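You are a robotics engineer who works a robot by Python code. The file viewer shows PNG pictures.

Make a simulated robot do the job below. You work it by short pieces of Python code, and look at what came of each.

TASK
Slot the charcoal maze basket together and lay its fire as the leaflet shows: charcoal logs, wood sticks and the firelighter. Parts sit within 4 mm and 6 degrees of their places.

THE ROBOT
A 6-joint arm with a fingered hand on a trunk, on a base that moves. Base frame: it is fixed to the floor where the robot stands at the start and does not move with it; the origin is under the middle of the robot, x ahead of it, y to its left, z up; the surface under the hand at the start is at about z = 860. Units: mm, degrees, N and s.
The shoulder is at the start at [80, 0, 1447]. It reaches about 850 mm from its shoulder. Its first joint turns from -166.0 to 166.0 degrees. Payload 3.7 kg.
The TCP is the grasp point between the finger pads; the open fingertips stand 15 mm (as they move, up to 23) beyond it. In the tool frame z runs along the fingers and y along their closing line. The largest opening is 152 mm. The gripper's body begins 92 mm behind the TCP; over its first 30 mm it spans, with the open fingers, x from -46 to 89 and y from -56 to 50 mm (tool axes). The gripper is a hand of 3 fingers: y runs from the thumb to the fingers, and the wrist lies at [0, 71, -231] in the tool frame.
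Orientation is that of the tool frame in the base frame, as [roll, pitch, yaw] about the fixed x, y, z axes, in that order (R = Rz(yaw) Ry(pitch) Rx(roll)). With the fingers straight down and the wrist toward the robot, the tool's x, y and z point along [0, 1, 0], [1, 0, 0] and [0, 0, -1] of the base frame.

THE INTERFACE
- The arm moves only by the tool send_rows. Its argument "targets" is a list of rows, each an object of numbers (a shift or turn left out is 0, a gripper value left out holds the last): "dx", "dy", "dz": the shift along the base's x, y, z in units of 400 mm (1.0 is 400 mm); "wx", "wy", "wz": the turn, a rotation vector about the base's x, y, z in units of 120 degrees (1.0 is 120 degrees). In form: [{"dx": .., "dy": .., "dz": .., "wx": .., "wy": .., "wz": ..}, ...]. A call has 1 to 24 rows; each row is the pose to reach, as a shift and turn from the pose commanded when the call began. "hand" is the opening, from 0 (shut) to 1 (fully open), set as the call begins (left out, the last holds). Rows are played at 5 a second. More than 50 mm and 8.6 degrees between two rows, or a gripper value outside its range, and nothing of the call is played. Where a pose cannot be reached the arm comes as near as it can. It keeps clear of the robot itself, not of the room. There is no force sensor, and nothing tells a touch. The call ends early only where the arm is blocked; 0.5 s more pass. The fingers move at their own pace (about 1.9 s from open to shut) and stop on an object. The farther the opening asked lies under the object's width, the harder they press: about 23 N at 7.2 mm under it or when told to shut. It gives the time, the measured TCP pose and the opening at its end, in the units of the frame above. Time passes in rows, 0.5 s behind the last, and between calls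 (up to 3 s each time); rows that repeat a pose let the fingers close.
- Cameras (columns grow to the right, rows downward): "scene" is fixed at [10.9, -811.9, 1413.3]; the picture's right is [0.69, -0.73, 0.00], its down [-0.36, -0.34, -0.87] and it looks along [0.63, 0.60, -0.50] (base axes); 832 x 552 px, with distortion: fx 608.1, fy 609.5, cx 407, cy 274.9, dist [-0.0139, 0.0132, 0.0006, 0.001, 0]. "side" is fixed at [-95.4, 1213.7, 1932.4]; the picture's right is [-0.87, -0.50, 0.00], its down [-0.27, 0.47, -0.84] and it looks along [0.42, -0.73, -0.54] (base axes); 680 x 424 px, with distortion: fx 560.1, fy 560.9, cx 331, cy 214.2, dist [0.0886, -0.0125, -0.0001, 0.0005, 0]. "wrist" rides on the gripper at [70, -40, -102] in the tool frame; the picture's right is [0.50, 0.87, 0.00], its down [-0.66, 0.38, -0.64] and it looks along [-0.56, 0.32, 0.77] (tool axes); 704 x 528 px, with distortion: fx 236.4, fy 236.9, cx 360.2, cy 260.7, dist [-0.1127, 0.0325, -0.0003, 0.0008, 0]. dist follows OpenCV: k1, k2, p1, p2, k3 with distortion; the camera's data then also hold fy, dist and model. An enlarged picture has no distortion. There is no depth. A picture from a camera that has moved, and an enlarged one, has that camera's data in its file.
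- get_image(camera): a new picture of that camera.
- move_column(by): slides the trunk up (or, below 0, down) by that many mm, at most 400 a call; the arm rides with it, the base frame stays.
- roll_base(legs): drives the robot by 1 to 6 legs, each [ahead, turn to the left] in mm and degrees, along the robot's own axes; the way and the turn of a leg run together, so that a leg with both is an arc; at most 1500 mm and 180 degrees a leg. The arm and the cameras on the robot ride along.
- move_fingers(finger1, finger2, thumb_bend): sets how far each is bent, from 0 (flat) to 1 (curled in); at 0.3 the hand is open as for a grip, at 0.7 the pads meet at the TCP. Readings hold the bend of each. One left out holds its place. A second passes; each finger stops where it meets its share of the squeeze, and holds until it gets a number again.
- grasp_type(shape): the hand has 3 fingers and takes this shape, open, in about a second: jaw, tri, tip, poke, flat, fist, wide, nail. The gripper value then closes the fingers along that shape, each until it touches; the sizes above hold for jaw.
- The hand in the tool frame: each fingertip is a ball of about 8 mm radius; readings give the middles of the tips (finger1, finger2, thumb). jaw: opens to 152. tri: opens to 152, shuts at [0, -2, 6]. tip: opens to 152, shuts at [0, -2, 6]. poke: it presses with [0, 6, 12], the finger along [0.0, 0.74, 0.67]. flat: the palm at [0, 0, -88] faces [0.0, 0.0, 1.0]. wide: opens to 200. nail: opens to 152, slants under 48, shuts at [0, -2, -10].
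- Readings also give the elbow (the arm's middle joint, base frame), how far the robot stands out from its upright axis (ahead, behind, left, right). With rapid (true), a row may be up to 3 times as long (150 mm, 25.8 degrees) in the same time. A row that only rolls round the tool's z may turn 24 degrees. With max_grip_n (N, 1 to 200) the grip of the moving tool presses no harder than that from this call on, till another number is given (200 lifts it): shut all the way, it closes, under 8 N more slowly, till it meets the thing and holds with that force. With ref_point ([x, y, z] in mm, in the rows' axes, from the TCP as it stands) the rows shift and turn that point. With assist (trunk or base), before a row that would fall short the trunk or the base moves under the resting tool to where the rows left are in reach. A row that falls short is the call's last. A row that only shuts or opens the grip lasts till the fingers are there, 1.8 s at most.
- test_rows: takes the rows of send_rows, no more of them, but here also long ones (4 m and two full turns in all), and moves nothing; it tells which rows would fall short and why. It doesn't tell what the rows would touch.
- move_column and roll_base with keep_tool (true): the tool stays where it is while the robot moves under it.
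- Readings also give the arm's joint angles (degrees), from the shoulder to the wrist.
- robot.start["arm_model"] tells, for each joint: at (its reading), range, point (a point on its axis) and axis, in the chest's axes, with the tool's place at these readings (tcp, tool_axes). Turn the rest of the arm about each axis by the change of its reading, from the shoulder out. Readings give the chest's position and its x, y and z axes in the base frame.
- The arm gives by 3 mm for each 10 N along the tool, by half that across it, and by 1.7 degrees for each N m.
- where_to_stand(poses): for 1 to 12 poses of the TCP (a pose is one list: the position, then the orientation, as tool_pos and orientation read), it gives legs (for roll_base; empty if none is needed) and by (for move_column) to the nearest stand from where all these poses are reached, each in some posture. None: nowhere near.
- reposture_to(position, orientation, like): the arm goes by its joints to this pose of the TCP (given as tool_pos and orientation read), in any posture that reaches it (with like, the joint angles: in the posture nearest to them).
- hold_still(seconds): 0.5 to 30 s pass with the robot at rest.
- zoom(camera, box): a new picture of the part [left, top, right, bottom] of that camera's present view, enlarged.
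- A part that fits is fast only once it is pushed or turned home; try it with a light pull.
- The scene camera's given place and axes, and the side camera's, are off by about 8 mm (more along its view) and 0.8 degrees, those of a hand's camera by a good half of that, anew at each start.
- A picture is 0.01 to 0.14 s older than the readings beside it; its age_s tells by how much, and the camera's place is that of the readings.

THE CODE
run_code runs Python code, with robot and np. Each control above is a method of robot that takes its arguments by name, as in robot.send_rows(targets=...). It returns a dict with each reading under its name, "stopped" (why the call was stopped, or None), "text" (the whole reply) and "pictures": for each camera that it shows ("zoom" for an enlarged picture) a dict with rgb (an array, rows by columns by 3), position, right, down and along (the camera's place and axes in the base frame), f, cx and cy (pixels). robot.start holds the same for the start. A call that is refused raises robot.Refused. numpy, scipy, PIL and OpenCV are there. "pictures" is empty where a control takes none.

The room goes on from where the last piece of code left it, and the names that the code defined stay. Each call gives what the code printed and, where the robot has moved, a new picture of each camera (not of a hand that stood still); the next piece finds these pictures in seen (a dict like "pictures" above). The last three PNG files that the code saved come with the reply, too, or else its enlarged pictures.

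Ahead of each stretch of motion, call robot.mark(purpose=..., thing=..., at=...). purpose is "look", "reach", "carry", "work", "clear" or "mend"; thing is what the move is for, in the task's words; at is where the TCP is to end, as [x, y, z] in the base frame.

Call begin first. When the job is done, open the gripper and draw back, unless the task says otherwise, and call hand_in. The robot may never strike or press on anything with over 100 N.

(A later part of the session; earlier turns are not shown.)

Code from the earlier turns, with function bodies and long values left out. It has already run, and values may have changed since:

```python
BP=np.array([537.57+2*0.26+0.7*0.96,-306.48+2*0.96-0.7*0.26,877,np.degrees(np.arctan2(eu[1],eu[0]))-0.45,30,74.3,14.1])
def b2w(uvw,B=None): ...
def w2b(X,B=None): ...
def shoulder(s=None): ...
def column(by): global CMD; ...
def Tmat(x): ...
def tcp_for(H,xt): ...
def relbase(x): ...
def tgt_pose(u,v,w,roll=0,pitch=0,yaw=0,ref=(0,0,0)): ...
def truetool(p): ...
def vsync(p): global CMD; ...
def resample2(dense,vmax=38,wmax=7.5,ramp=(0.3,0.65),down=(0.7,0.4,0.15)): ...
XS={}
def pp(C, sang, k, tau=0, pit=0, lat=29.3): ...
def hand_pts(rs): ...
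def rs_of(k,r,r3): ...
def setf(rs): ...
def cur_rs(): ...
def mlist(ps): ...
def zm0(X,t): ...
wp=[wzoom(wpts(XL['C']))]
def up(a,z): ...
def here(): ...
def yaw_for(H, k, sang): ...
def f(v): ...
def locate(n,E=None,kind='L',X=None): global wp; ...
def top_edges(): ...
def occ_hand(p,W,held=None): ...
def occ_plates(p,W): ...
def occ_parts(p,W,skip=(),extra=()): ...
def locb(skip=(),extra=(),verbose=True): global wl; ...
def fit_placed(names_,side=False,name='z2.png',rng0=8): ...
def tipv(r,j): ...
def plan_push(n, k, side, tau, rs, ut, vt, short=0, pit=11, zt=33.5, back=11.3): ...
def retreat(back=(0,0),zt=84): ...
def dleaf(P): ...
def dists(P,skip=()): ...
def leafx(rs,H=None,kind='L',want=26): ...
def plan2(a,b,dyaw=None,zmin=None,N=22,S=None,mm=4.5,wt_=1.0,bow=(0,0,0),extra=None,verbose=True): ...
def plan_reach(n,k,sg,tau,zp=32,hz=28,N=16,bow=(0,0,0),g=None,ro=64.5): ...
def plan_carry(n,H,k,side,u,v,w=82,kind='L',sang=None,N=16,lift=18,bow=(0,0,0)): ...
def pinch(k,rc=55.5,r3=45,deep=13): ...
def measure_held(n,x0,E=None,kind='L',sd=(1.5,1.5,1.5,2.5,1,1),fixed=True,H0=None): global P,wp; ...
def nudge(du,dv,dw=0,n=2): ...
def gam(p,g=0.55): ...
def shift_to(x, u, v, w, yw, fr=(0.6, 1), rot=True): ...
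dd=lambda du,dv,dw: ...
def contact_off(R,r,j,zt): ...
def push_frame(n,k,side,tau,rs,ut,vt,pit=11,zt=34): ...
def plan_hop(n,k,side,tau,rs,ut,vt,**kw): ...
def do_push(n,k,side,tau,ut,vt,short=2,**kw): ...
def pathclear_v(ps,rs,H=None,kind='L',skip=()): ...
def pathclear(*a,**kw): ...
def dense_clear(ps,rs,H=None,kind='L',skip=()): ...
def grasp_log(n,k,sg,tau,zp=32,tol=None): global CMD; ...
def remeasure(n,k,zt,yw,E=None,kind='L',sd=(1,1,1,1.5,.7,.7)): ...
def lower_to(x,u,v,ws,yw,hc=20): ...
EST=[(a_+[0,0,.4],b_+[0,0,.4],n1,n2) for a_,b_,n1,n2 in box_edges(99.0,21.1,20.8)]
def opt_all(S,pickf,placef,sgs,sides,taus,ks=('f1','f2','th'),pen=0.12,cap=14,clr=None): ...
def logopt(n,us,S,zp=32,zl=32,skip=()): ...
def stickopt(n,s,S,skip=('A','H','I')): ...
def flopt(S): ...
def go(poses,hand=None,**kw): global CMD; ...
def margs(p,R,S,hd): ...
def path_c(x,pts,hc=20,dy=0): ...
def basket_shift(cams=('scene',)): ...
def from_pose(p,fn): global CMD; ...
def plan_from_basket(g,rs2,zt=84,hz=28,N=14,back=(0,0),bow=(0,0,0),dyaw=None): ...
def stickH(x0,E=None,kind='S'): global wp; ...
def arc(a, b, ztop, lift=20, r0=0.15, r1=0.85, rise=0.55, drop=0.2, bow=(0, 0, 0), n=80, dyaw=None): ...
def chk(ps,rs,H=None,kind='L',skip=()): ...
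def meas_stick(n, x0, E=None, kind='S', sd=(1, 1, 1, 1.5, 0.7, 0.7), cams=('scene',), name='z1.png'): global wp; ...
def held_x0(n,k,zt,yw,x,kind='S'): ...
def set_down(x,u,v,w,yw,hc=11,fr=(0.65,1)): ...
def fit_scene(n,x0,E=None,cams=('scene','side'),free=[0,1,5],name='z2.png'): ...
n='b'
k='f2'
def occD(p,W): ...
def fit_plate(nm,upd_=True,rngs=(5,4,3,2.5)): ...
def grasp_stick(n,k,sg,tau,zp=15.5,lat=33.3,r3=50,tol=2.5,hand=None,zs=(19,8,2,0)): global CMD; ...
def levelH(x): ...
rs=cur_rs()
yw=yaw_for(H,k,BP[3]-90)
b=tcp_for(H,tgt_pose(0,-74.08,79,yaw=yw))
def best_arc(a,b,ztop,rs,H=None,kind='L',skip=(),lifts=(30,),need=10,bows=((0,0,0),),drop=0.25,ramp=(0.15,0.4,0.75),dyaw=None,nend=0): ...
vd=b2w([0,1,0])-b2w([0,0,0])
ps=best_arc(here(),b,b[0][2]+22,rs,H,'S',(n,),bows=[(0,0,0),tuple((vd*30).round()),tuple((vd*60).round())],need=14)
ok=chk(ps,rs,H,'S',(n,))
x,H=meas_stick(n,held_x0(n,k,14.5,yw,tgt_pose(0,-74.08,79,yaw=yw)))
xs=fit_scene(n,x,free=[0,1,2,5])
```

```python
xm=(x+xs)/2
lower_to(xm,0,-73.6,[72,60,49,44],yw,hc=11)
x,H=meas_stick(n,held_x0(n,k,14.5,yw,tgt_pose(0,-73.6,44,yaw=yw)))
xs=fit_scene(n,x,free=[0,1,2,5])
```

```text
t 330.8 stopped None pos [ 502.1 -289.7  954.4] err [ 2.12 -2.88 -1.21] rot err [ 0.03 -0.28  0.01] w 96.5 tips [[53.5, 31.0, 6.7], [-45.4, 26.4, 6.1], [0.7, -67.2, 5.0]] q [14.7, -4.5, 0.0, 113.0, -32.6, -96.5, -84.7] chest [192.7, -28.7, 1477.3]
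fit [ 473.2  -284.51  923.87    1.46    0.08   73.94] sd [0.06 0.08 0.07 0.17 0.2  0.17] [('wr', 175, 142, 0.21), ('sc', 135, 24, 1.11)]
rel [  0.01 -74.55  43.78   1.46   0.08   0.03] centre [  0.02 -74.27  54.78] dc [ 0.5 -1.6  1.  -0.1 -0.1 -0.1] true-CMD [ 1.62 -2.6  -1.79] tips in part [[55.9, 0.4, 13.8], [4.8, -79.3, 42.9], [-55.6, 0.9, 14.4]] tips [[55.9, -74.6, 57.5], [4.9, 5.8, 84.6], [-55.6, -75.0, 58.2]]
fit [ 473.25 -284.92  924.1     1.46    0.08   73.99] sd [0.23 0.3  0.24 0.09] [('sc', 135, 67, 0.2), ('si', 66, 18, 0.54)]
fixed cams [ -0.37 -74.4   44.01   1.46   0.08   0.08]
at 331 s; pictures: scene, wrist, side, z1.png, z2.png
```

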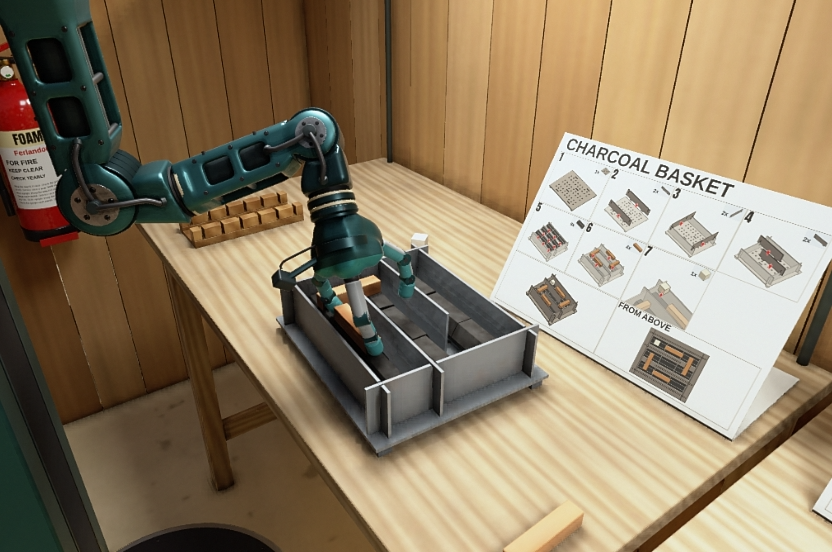

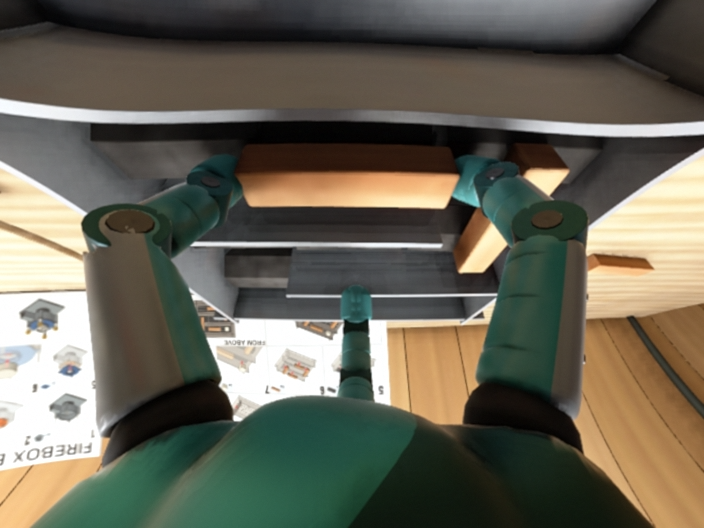

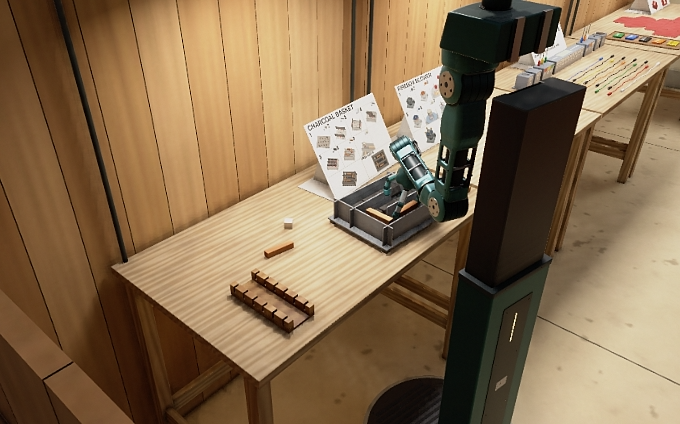

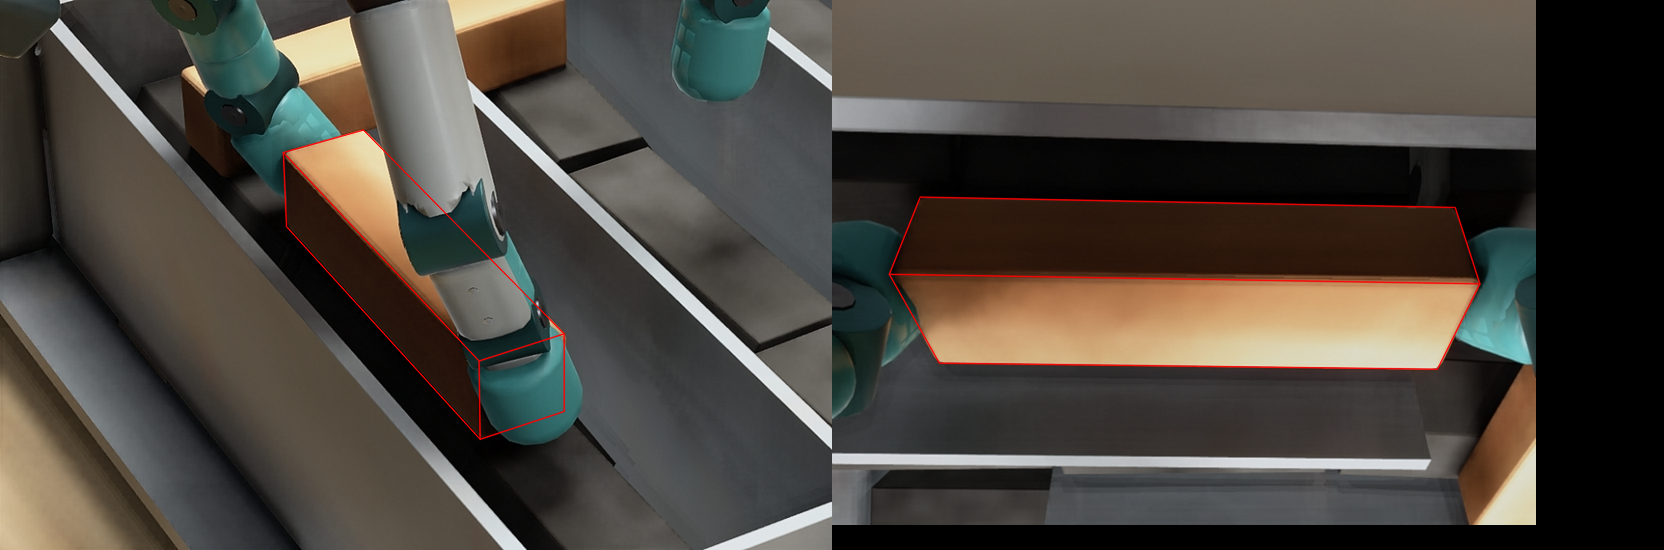

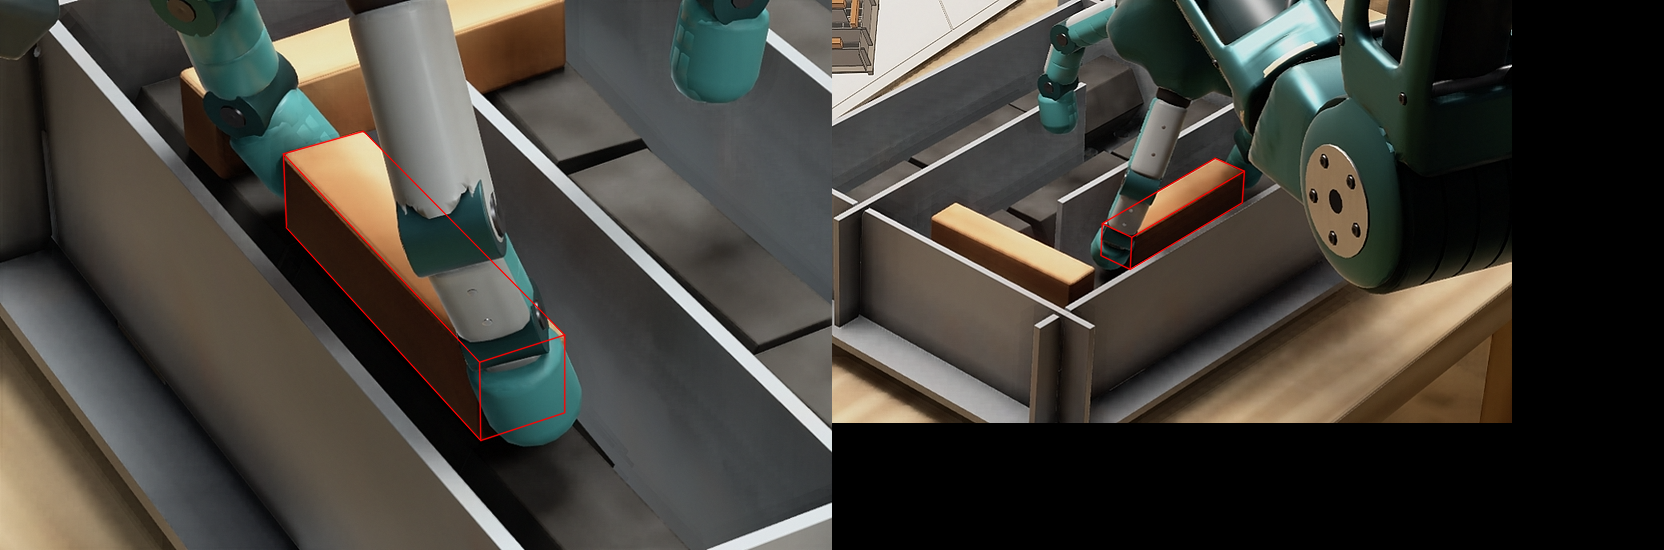

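```python
set_down((x+xs)/2,0,-73.6,40.0,yw,fr=(0.7,1))
rs=cur_rs()
robot.mark(purpose='clear',thing='wood stick',at=[float(v) for v in here()[0]])
setf({'f1':rs['f1']+5,'th':rs['th']+3.5})
x,_=meas_stick(n,tgt_pose(0,-74,40,yaw=yw)); xs=fit_scene(n,tgt_pose(*relbase(x)[:2],40,yaw=yw))
```

```text
t 331.4 stopped None pos [ 503.3 -289.8  949.9] err [ 2.7  -2.98 -1.82] rot err [ 0.1  -0.21  0.01] w 96.5 tips [[53.5, 31.0, 6.7], [-45.4, 26.4, 6.1], [0.7, -67.2, 5.0]] q [14.5, -4.6, 0.0, 112.3, -32.6, -96.0, -84.1] chest [192.7, -28.7, 1477.3]
t 332.4 stopped None pos [ 503.3 -289.9  950.2] err [ 2.7  -3.08 -1.52] rot err [ 0.04 -0.14 -0.02] w 106.0 tips [[58.2, 34.1, 6.9], [-45.4, 26.4, 6.1], [0.1, -72.1, 6.3]] q [14.5, -4.6, 0.0, 112.4, -32.6, -96.0, -84.2] chest [192.7, -28.7, 1477.3]
[0.39, 0.47, 0.38] [67.5, 52.5, 72.1]
fit [ 473.17 -284.66  919.86    0.13    0.3    73.51] sd [0.06 0.06 0.08 0.16 0.17 0.12] [('wr', 176, 159, 0.23), ('sc', 135, 30, 1.2)]
rel [ -0.15 -74.54  39.77   0.13   0.3   -0.4 ] centre [ -0.09 -74.51  50.77] dc [ 0.5 -1.1  0.1 -0.2 -0.1 -0.1] true-CMD [ 1.83 -2.13 -1.13] tips in part [[61.6, 2.3, 13.8], [6.1, -80.9, 41.8], [-59.4, 0.7, 13.1]] tips [[61.5, -76.4, 53.3], [5.6, 6.5, 81.4], [-59.5, -75.6, 53.2]]
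fit [ 473.23 -285.22  920.08    0.      0.     73.76] sd [0.06 0.12 0.09] [('sc', 135, 67, 0.16), ('si', 66, 21, 0.49)]
fixed cams [ -0.66 -74.33  40.     0.     0.    -0.15]
at 332 s; pictures: scene, wrist, side, z1.png, z2.png
```

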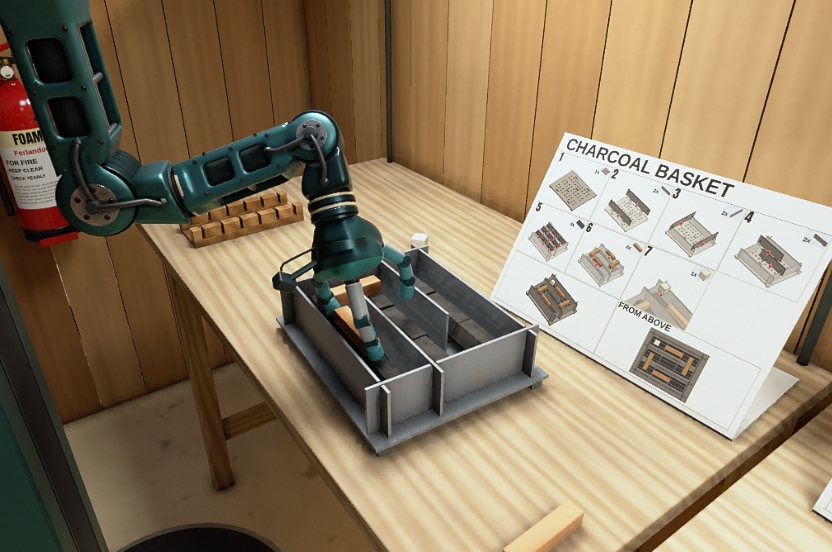

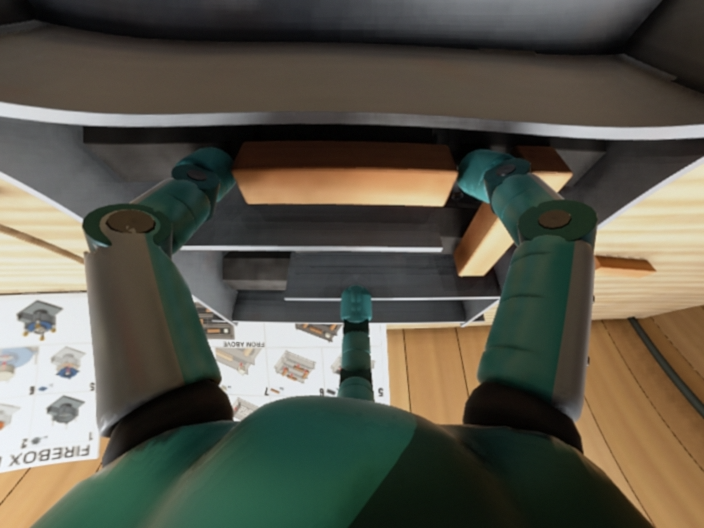

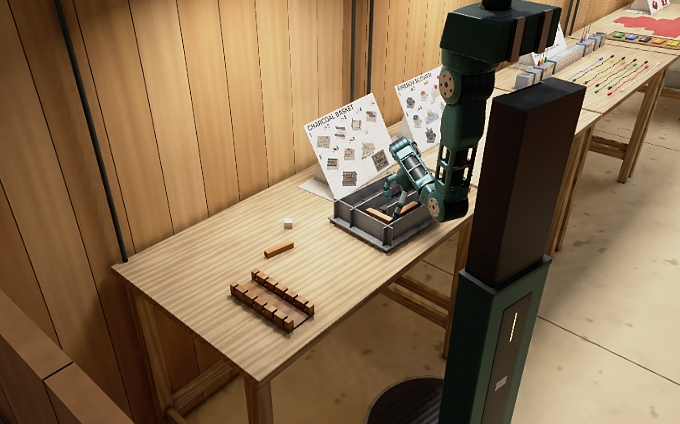

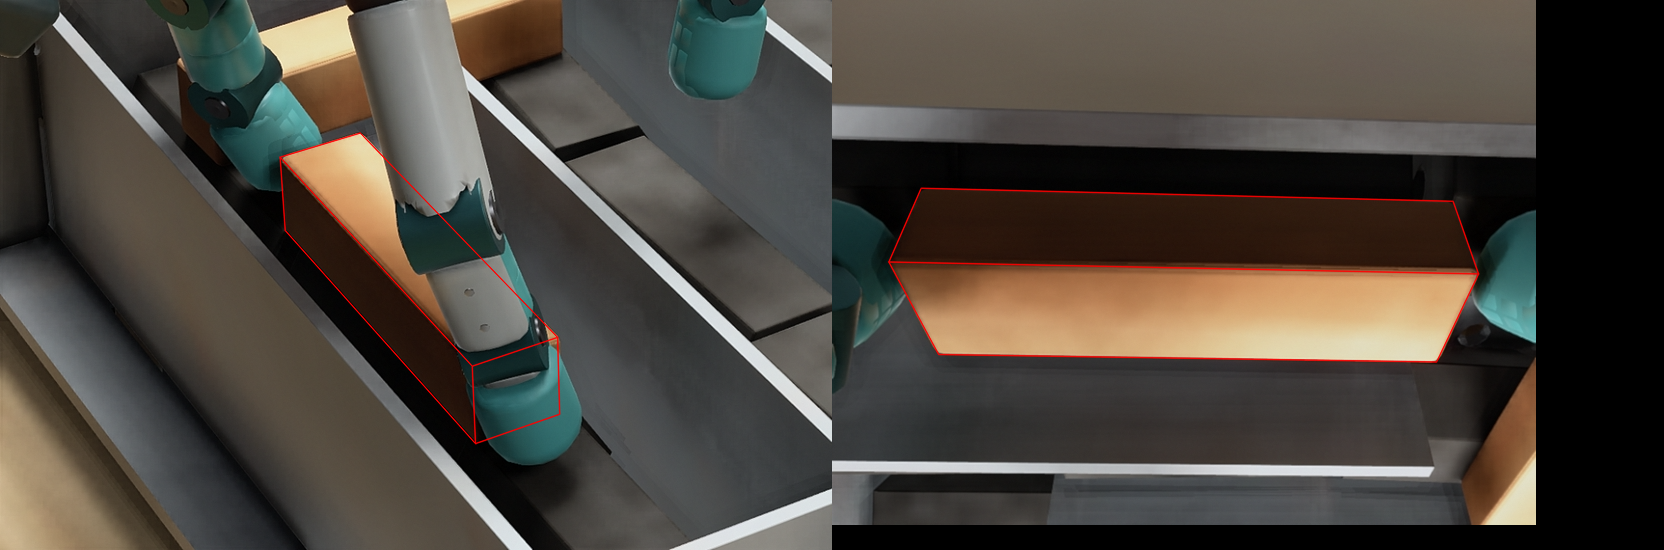

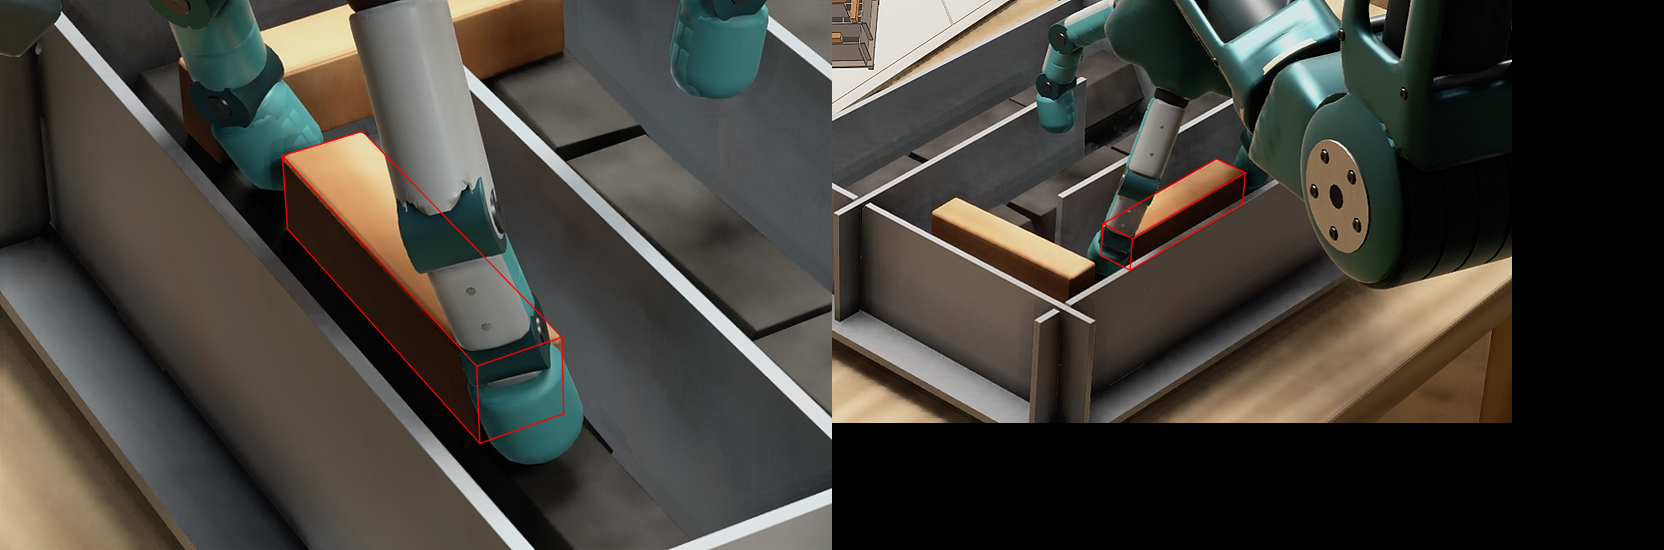

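```python
XS['b']=xs.copy(); vsync(wp[0])
SH=shoulder()[0]; print(SH)
for dz in (0,-35,-70,-100,-130):
    S=SH+[0,0,dz]; print(dz,'c',stickopt('c','Lf',S,skip=()),'d',stickopt('d','Cm',S,skip=()),'F',flopt(S),'| c-Cm',stickopt('c','Cm',S,skip=()),'d-Lf',stickopt('d','Lf',S,skip=()))
```

```text
[ 266.52  -59.54 1477.3 ]
0 c (-15.1, 'th', -90, 90, 16, 13, -12) d (-9,) F (7.3, 'f1', 90, 90, -6, 8, 29) | c-Cm (11.3, 'th', -90, 180, 18, 14, 34) d-Lf (-9,)
-35 c (3.7, 'f1', 90, 90, 0, 3, 26) d (1.0, 'th', -90, 180, 22, 4, 31) F (13.6, 'f1', 90, 90, -2, 13, 20) | c-Cm (13.0, 'th', -90, 180, 4, 15, 26) d-Lf (-20.1, 'th', -90, 90, 22, 4, -16)
-70 c (9.2, 'f1', 90, 90, 0, 9, 20) d (10.9, 'th', -90, 180, 22, 14, 27) F (13.8, 'f1', 90, 90, -2, 23, 14) | c-Cm (13.5, 'th', -90, 180, 0, 20, 19) d-Lf (-31.9, 'th', -90, 90, 22, 14, -28)
-100 c (4.5, 'f1', 90, 90, 0, 4, 14) d (11.8, 'th', -90, 180, 14, 15, 21) F (11.5, 'f1', 90, 90, -6, 25, 12) | c-Cm (13.5, 'th', -90, 180, 0, 27, 15) d-Lf (-39.4, 'th', -90, 90, 22, 22, -36)
-130 c (0.3, 'f1', 90, 90, 0, 0, 9) d (12.5, 'th', -90, 180, 8, 14, 14) F (6.5, 'f1', 90, 90, -6, 23, 7) | c-Cm (12.5, 'th', -90, 180, 8, 28, 14) d-Lf (1.5, 'f1', 90, 90, 0, 1, 9)
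at 332 s; pictures: none, as the robot has not moved
```

```python
DZ=-80; S=SH+[0,0,DZ]; hd=shoulder()[1]
ml2=lambda ps,S:[int(margs(p,R,S,hd)[0].min()) for p,R in ps]
n='d'; k='th'; sg=-90; zp=18
for tau in (10,12,14,16,18):
    g=pp(XS[n][:3]+[0,0,zp],XS[n][5]+sg,k,tau,lat=33.3); pl=[pp(b2w([-95,37,z]),BP[3]+180,k,tau,lat=33.3) for z in (58,97)]
    print(tau,ml2([g,up(g,30),up(g,100)]+pl,S),pathclear([g],rs_of(k,72,72),skip=(n,)),pathclear(pl[:1],rs_of(k,67,50),skip=(n,)))
print('c',ml2([pp(XS['c'][:3]+[0,0,16+z],XS['c'][5]+90,'f1',0,lat=33.3) for z in (0,30,60,100)]+[pp(b2w([0,74,z]),BP[3]+90,'f1',0,lat=33.3) for z in (56,96)],S))
```

```text
10 [6, 13, 21, 27, 22] tabl:9 Sfar:3
12 [8, 15, 22, 28, 22] tabl:9 Sfar:3
14 [10, 18, 23, 28, 23] tabl:9 Sfar:3
16 [12, 20, 23, 29, 24] tabl:9 Sfar:3
18 [14, 22, 24, 29, 25] tabl:8 Sfar:3
c [15, 10, 5, 0, 26, 18]
at 332 s; pictures: none, as the robot has not moved
```

```python
DZ=-78; tau=14
g=pp(XS[n][:3]+[0,0,zp],XS[n][5]+sg,k,tau,lat=33.3); hov=up(g,30-DZ); a=here(); rs=cur_rs(); rs2=rs_of(k,72,72)
print(a[0],hov[0],w2b(hov[0]))
ps=best_arc(a,hov,a[0][2]+58,rs2,lifts=(30,),need=14,drop=0.3,ramp=(0.15,0.45,0.8),bows=[(0,0,0),tuple((vd*25).round())]); ok=chk(ps,rs2); print(ok, dense_clear(ps[:4],rs))
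```

```text
[ 502.43 -288.95  950.59] [ 402.13 -661.02  999.96] [-381.45  -38.49  119.88]
[(14, 23, 15, 30, (0, 0, 0), 0, 0.8), (14, 24, 15, 30, (0, 0, 0), 0.02, 0.95), (13, 24, 15, 30, (0, 0, 0), 0.15, 0.85), (13, 23, 15, 30, (0, 0, 0), 0.2, 1)]
15 [18, 15, 14, 18, 24, 29, 35, 40, 38, 34, 31, 30, 25, 19, 17]
b:1 b:2 b:13 b:20 Snea:23 Snea:23 Snea:23 Snea:24 Snea:26 Snea:49 Snea:84 d:102 d:96 d:96 d:96
[[4, -45, 76], [4, -45, 93], [-6, -45, 109], [-39, -44, 115], [-76, -44, 118], [-113, -43, 120], [-150, -43, 121], [-187, -42, 121], [-224, -41, 121], [-261, -41, 121], [-298, -40, 121], [-335, -39, 120], [-361, -39, 120], [-376, -39, 120], [-381, -38, 120]]
True ['b:1', 'b:2', 'b:12', 'b:21']
at 332 s; pictures: none, as the robot has not moved
```

```python
robot.mark(purpose='reach',thing='wood stick',at=[float(v) for v in g[0]])
go(ps,hand=(72-8)/76)
column(DZ)
xs=fit_scene('b',XS['b'],name='z1.png'); XS['b']=xs
x,tt=locate(n,E=EST,kind='S',X=XS[n])
```

```text
t 335.8 stopped None pos [ 402.3 -662.5  999.4] err [ 0.17 -1.48 -0.56] rot err [ 0.23  0.16 -0.42] w 125.0 tips [[61.6, 36.1, 6.5], [-61.3, 35.7, 6.1], [0.1, -72.1, 6.3]] q [49.2, 39.5, 0.0, 51.6, -32.4, -45.7, -138.8] chest [192.7, -29.1, 1477.3]
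t 337.3 stopped None pos [ 402.8 -661.8  922.8] err [ 0.67 -0.78  0.84] rot err [ 0.23  0.16 -0.52] w 125.0 tips [[61.6, 36.1, 6.5], [-61.3, 35.7, 6.1], [0.1, -72.1, 6.3]] q [49.1, 39.5, 0.0, 51.3, -32.6, -45.5, -138.5] chest [192.8, -28.3, 1401.4]
fit [ 473.22 -285.15  920.08    0.      0.     73.72] sd [0.05 0.09 0.06] [('sc', 135, 122, 0.22), ('si', 66, 38, 0.66)]
fixed cams [ -0.6  -74.35  40.     0.     0.    -0.19]
fit [ 408.8  -630.63  861.32   -0.54    0.01   -9.61] sd [0.1  0.07 0.22 0.18 0.1  0.06] [('wr', 153, 136, 0.18)]
seen-known [ 1.54 -0.03  1.23 -0.54  0.01 -0.03] true-CMD [ 0.04 -1.52 -0.12]
at 337 s; pictures: scene, wrist, side, z1.png, z2.png
```

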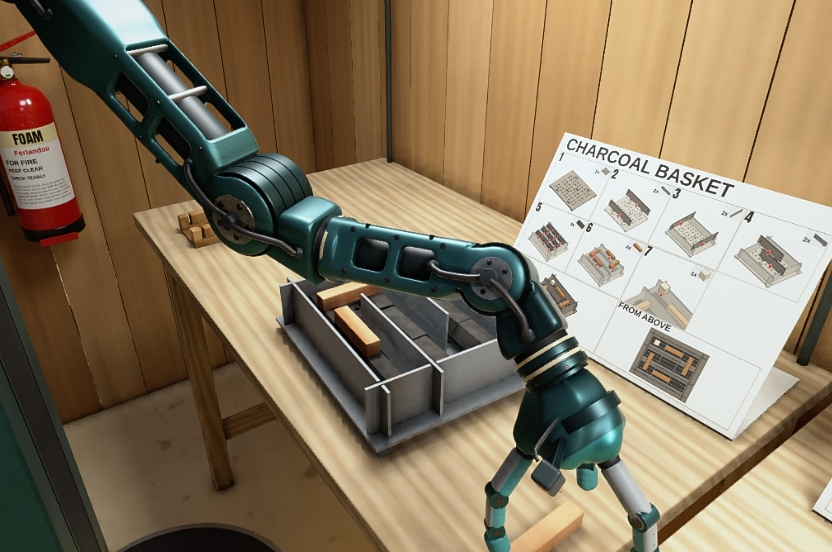

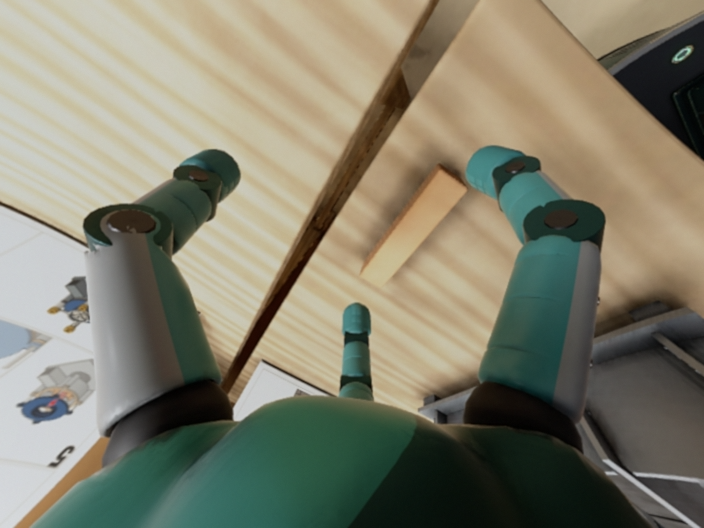

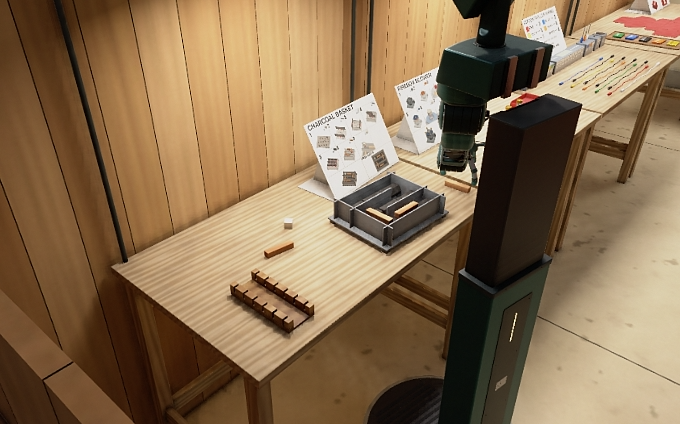

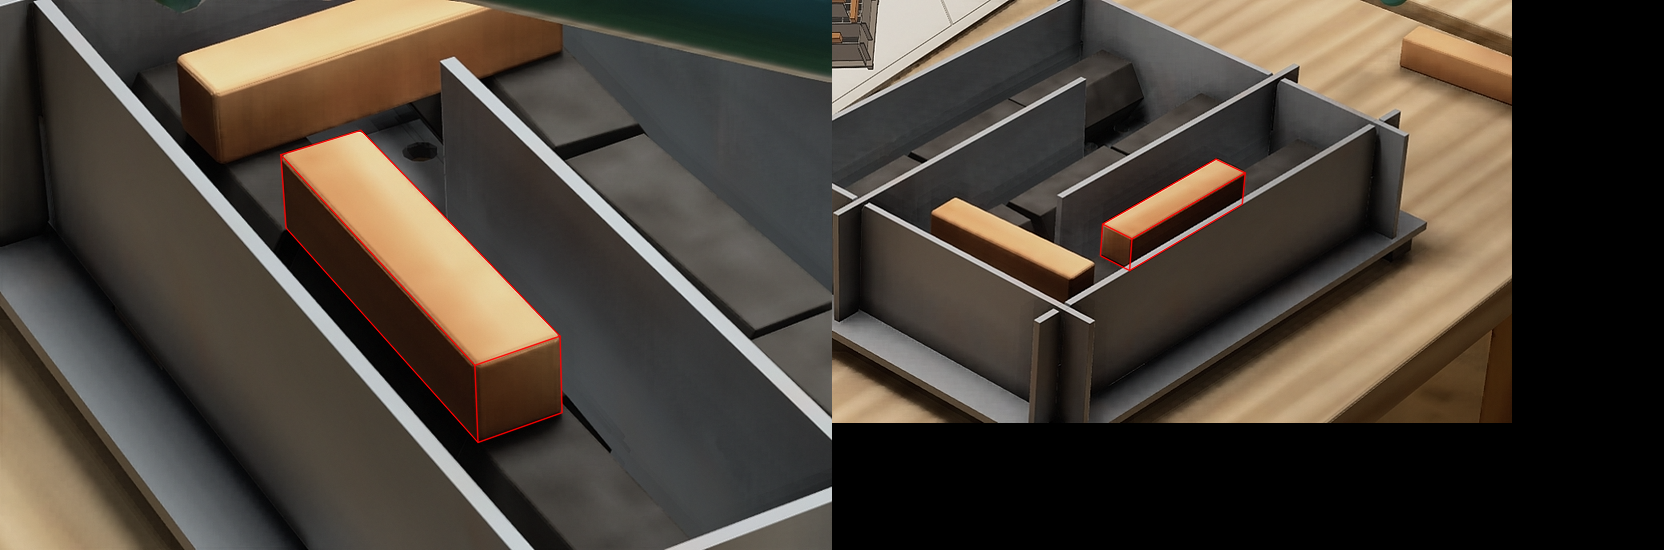

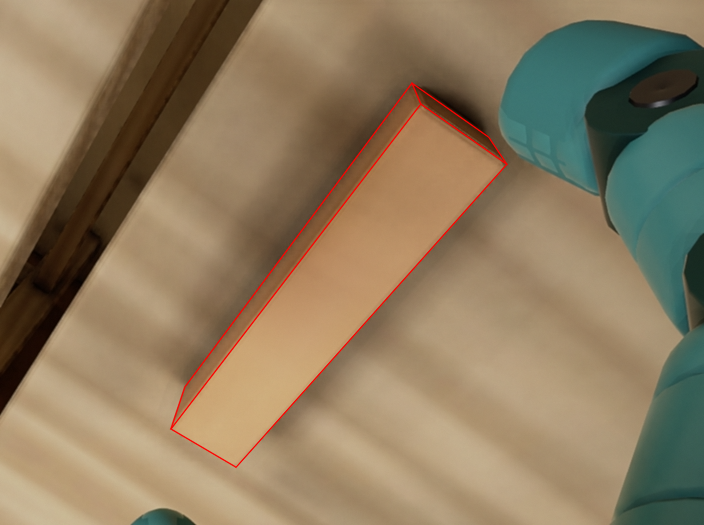

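```python
x,H=grasp_stick(n,k,sg,tau,zp=18,tol=1.6,zs=(21,9,2.5,0))
```

```text
fit [ 408.81 -630.63  861.31   -0.54    0.01   -9.61] sd [0.1  0.07 0.22 0.18 0.1  0.06] [('wr', 153, 136, 0.21)]
seen-known [ 1.55 -0.03  1.23 -0.54  0.01 -0.03] true-CMD [ 0.03 -1.52 -0.11]
t 338.4 stopped None pos [ 401.  -660.7  892.1] err [-1.11  0.32  0.14] rot err [0.25 0.26 0.01] w 125.0 tips [[61.6, 36.1, 6.5], [-61.3, 35.7, 6.1], [0.1, -72.1, 6.3]] q [49.2, 40.5, 0.0, 42.7, -36.9, -38.9, -132.7] chest [192.9, -28.4, 1401.3]
fit [ 408.5  -631.03  860.74   -0.57   -0.     -9.58] sd [0.09 0.07 0.23 0.18 0.09 0.06] [('wr', 155, 144, 0.26)]
seen-known [ 1.23 -0.43  0.65 -0.57 -0.    0.03] true-CMD [ 0.26  0.9  -0.26]
error [ 0.26  0.9  -0.26]
t 339.5 stopped None pos [ 400.8 -660.9  892.1] err [-1.31  0.12  0.14] rot err [0.25 0.26 0.01] w 84.9 tips [[55.1, 32.2, 5.9], [-56.8, 32.7, 7.1], [-0.1, -52.7, 6.1]] q [49.2, 40.6, 0.0, 42.6, -37.0, -38.8, -132.6] chest [192.9, -28.3, 1401.3]
[0.41, 0.4, 0.46] [63.8, 65.5, 52.7]
fit [ 407.82 -632.36  861.02   -0.86   -0.09   -9.85] sd [0.15 0.06 0.22 0.17 0.22 0.08] [('wr', 163, 141, 0.25)]
tips in stick [[-54.8, 0.4, 18.0], [57.1, 1.3, 16.2], [1.0, -81.9, 37.0]] moved [ 0.56 -1.77  0.93 -0.86 -0.09 -0.24]
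at 339 s; pictures: scene, wrist, side, z2.png
```

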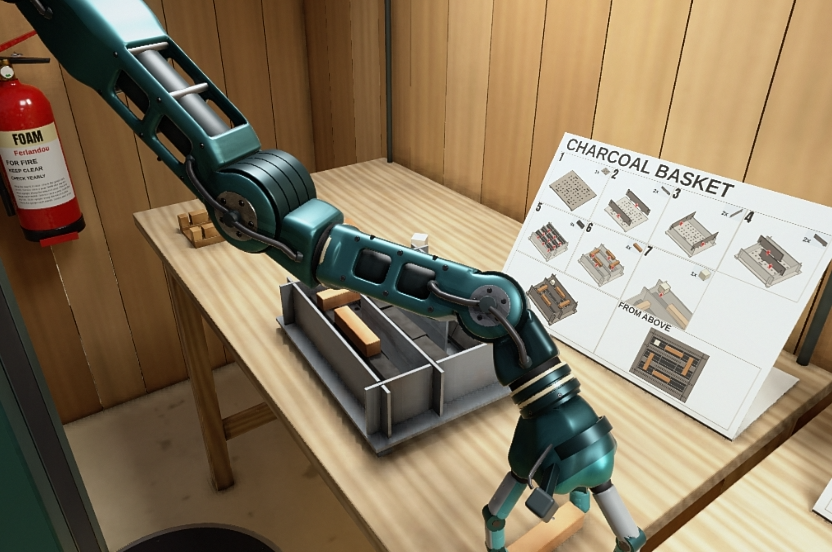

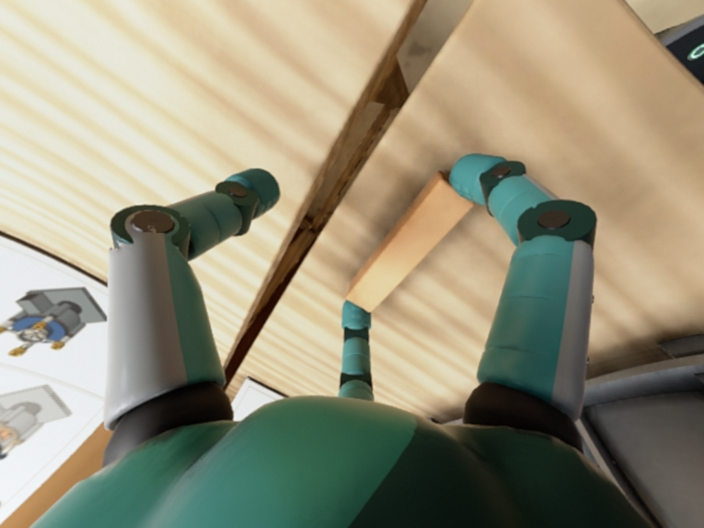

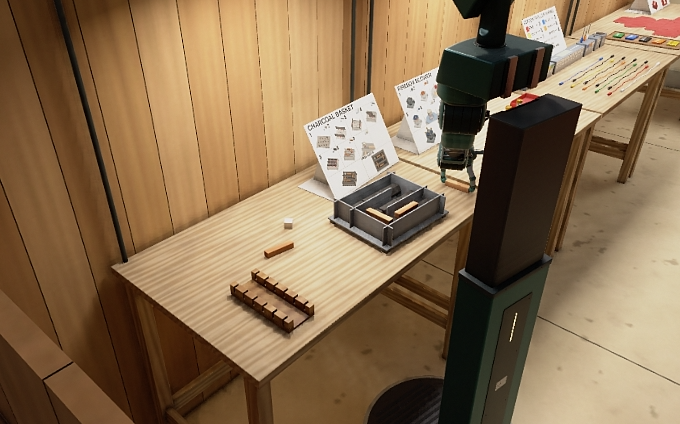

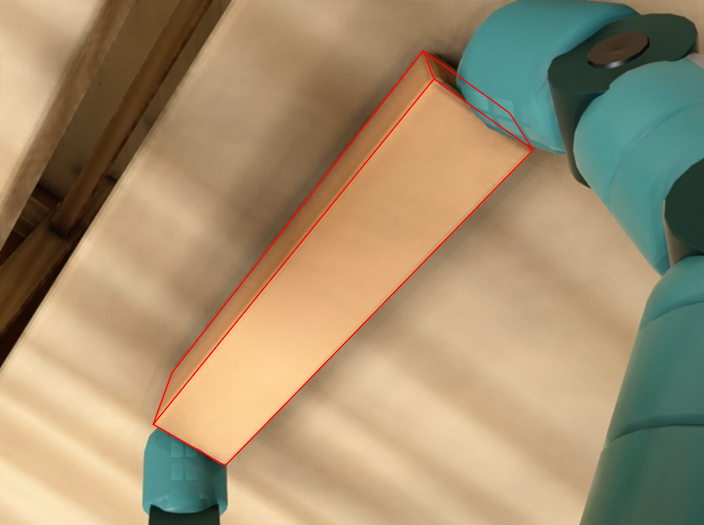

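```python
H=levelH(x); rs=cur_rs()
yw=yaw_for(H,k,BP[3]+180); b=tcp_for(H,tgt_pose(-95,37,78,yaw=yw)); print(yw)
ps=best_arc(here(),b,b[0][2]+24,rs,H,'S',(n,),lifts=(25,35),need=14,nend=3); ok=chk(ps,rs,H,'S',(n,))
print(min(min(dleaf(np.array([p[0]+p[1]@q for q in hand_pts(rs)[0]]))) for p in ps))
if ok:
    robot.mark(purpose='carry',thing='wood stick',at=[float(v) for v in b[0]])
    go(ps)
    x,H=meas_stick(n,held_x0(n,k,17,yw,tgt_pose(-95,37,78,yaw=yw)))
    xs=fit_scene(n,x,free=[0,1,2,5])
```

```text
270
[(11, 14, 13, 25, (0, 0, 0), 0, 0.6), (11, 14, 13, 25, (0, 0, 0), 0, 0.8), (11, 14, 13, 25, (0, 0, 0), 0.02, 0.95), (11, 14, 13, 25, (0, 0, 0), 0.15, 0.85)]
13 [11, 14, 21, 29, 30, 32, 34, 34, 30, 27, 25, 24, 24]
tabl:1 tabl:8 tabl:25 tabl:52 tabl:77 tabl:92 D180:69 D180:38 D180:17 Em:14 Em:13 Em:18 Sfar:20
[[-381, -39, 17], [-381, -39, 31], [-378, -38, 56], [-359, -32, 84], [-330, -23, 101], [-298, -14, 111], [-265, -4, 117], [-232, 6, 119], [-198, 15, 119], [-165, 25, 116], [-142, 32, 113], [-129, 36, 110], [-124, 38, 109]]
168.82584724613594
t 342.4 stopped None pos [ 545.5 -434.6  987.8] err [-1.03  0.07 -1.62] rot err [0.01 0.03 0.25] w 84.8 tips [[55.1, 32.2, 5.9], [-56.8, 32.7, 7.1], [-0.1, -52.7, 6.1]] q [16.6, 21.6, 0.0, 97.7, -48.0, -90.4, -127.2] chest [192.9, -28.1, 1401.3]
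fit [ 551.41 -405.97  956.49   -0.43    0.86  344.29] sd [0.12 0.05 0.08 0.15 0.12 0.06] [('wr', 164, 90, 0.33), ('sc', 153, 59, 0.45)]
rel [-95.02  34.26  76.41  -0.43   0.86 -89.62] centre [-94.93  34.42  87.41] dc [ 1.9 -0.3  0.7 -0.1 -0.1 -0.2] true-CMD [-1.85  1.36 -1.55] tips in part [[-54.6, 1.2, 17.0], [57.3, 1.9, 17.1], [0.7, -81.0, 37.9]] tips [[-94.1, -20.1, 94.2], [-92.6, 91.8, 92.7], [-175.7, 36.1, 114.9]]
fit [ 551.1  -406.24  956.39   -0.43    0.86  344.82] sd [0.31 0.24 0.25 0.11] [('sc', 155, 81, 0.54), ('si', 65, 16, 0.89)]
fixed cams [-95.36  34.03  76.3   -0.43   0.86 -89.09]
at 342 s; pictures: scene, wrist, side, z1.png, z2.png
```

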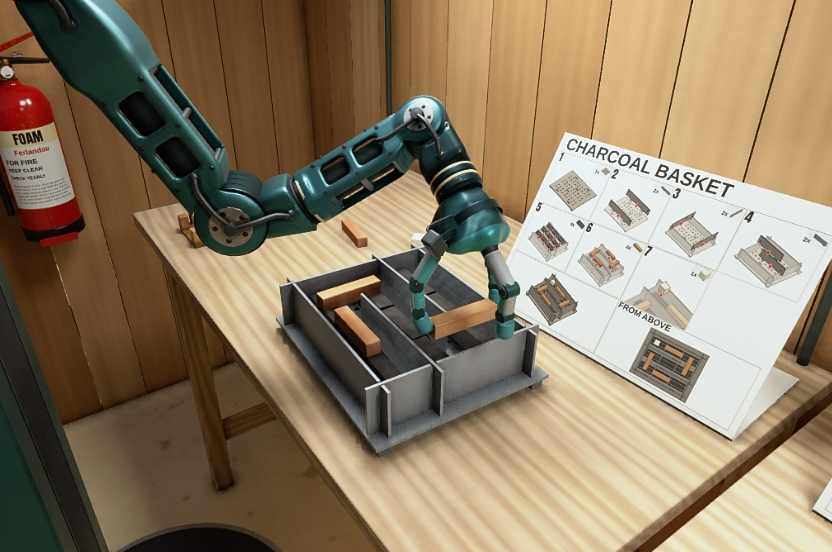

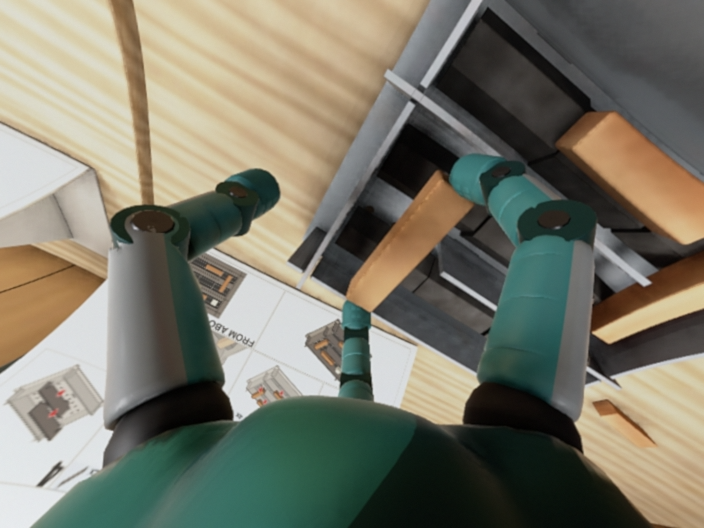

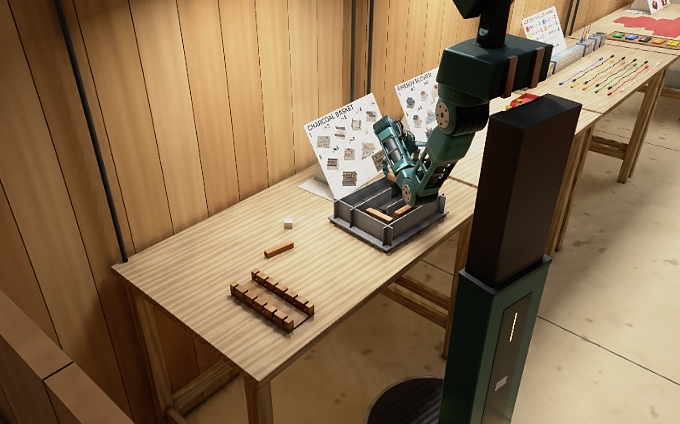

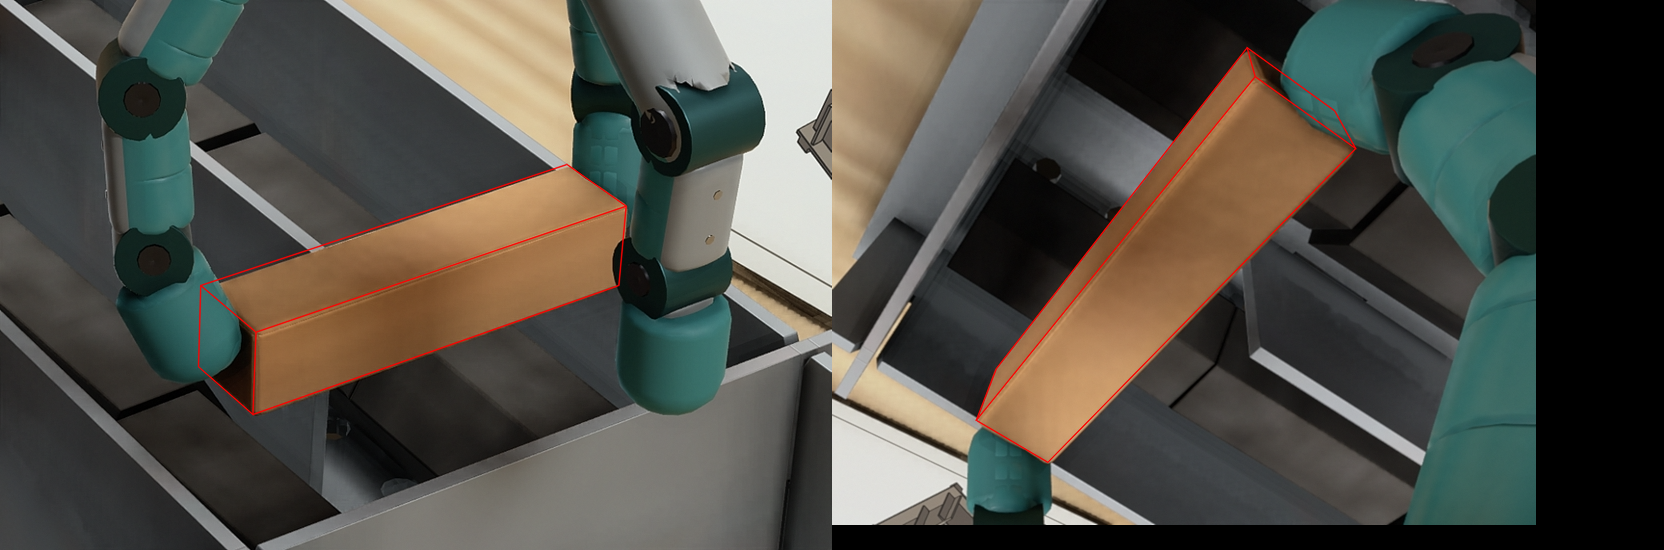

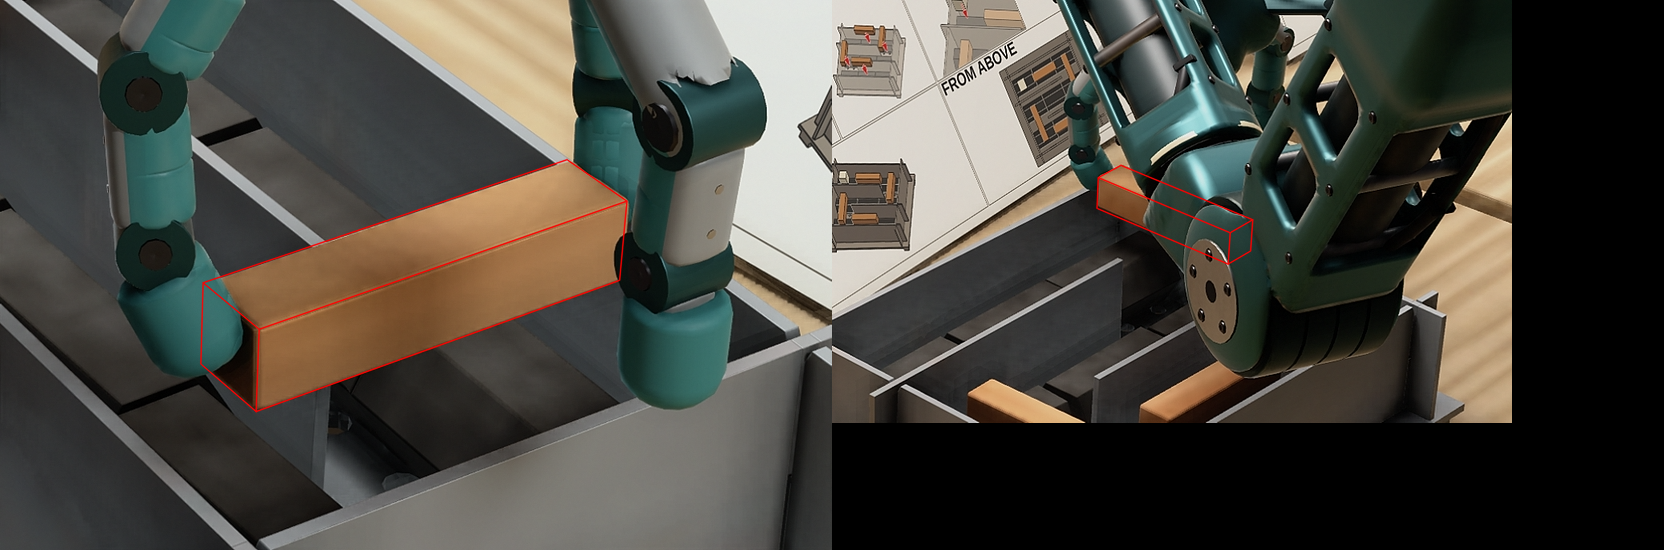

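```python
xm=(x+xs)/2
lower_to(xm,-95.3,37,[73,61,50,44.5],yw,hc=11)
x,H=meas_stick(n,held_x0(n,k,17,yw,tgt_pose(-95,37,44.5,yaw=yw)))
xs=fit_scene(n,x,free=[0,1,5],cams=('scene',))
```

```text
t 343.7 stopped None pos [ 548.9 -436.2  956.8] err [ 0.16 -0.65 -0.76] rot err [0.19 0.29 0.3 ] w 84.8 tips [[55.1, 32.2, 5.9], [-56.8, 32.7, 7.1], [-0.1, -52.7, 6.1]] q [16.3, 20.8, 0.0, 91.9, -48.5, -86.5, -121.8] chest [192.9, -28.2, 1401.3]
fit [ 554.34 -407.02  928.73    0.26    3.25  344.  ] sd [0.15 0.07 0.2  0.17 0.2  0.08] [('wr', 163, 126, 0.29), ('sc', 155, 4, 1.39)]
rel [-95.21  37.36  48.64   0.26   3.25 -89.91] centre [-95.26  37.99  59.63] dc [-0.8  2.7 -0.6  1.2  1.2  0.3] true-CMD [ 0.8   0.8  -0.31] tips in part [[-53.4, 1.9, 13.9], [58.5, 2.2, 15.3], [1.4, -80.4, 35.7]] tips [[-93.5, -15.2, 65.6], [-93.0, 96.6, 60.6], [-175.8, 40.9, 83.8]]
fit [ 552.06 -409.79  928.73    0.26    3.25  343.59] sd [0.36 0.13 0.28] [('sc', 156, 25, 1.27)]
fixed cams [-98.5   35.94  48.64   0.26   3.25 -90.32]
at 344 s; pictures: scene, wrist, side, z1.png, z2.png
```

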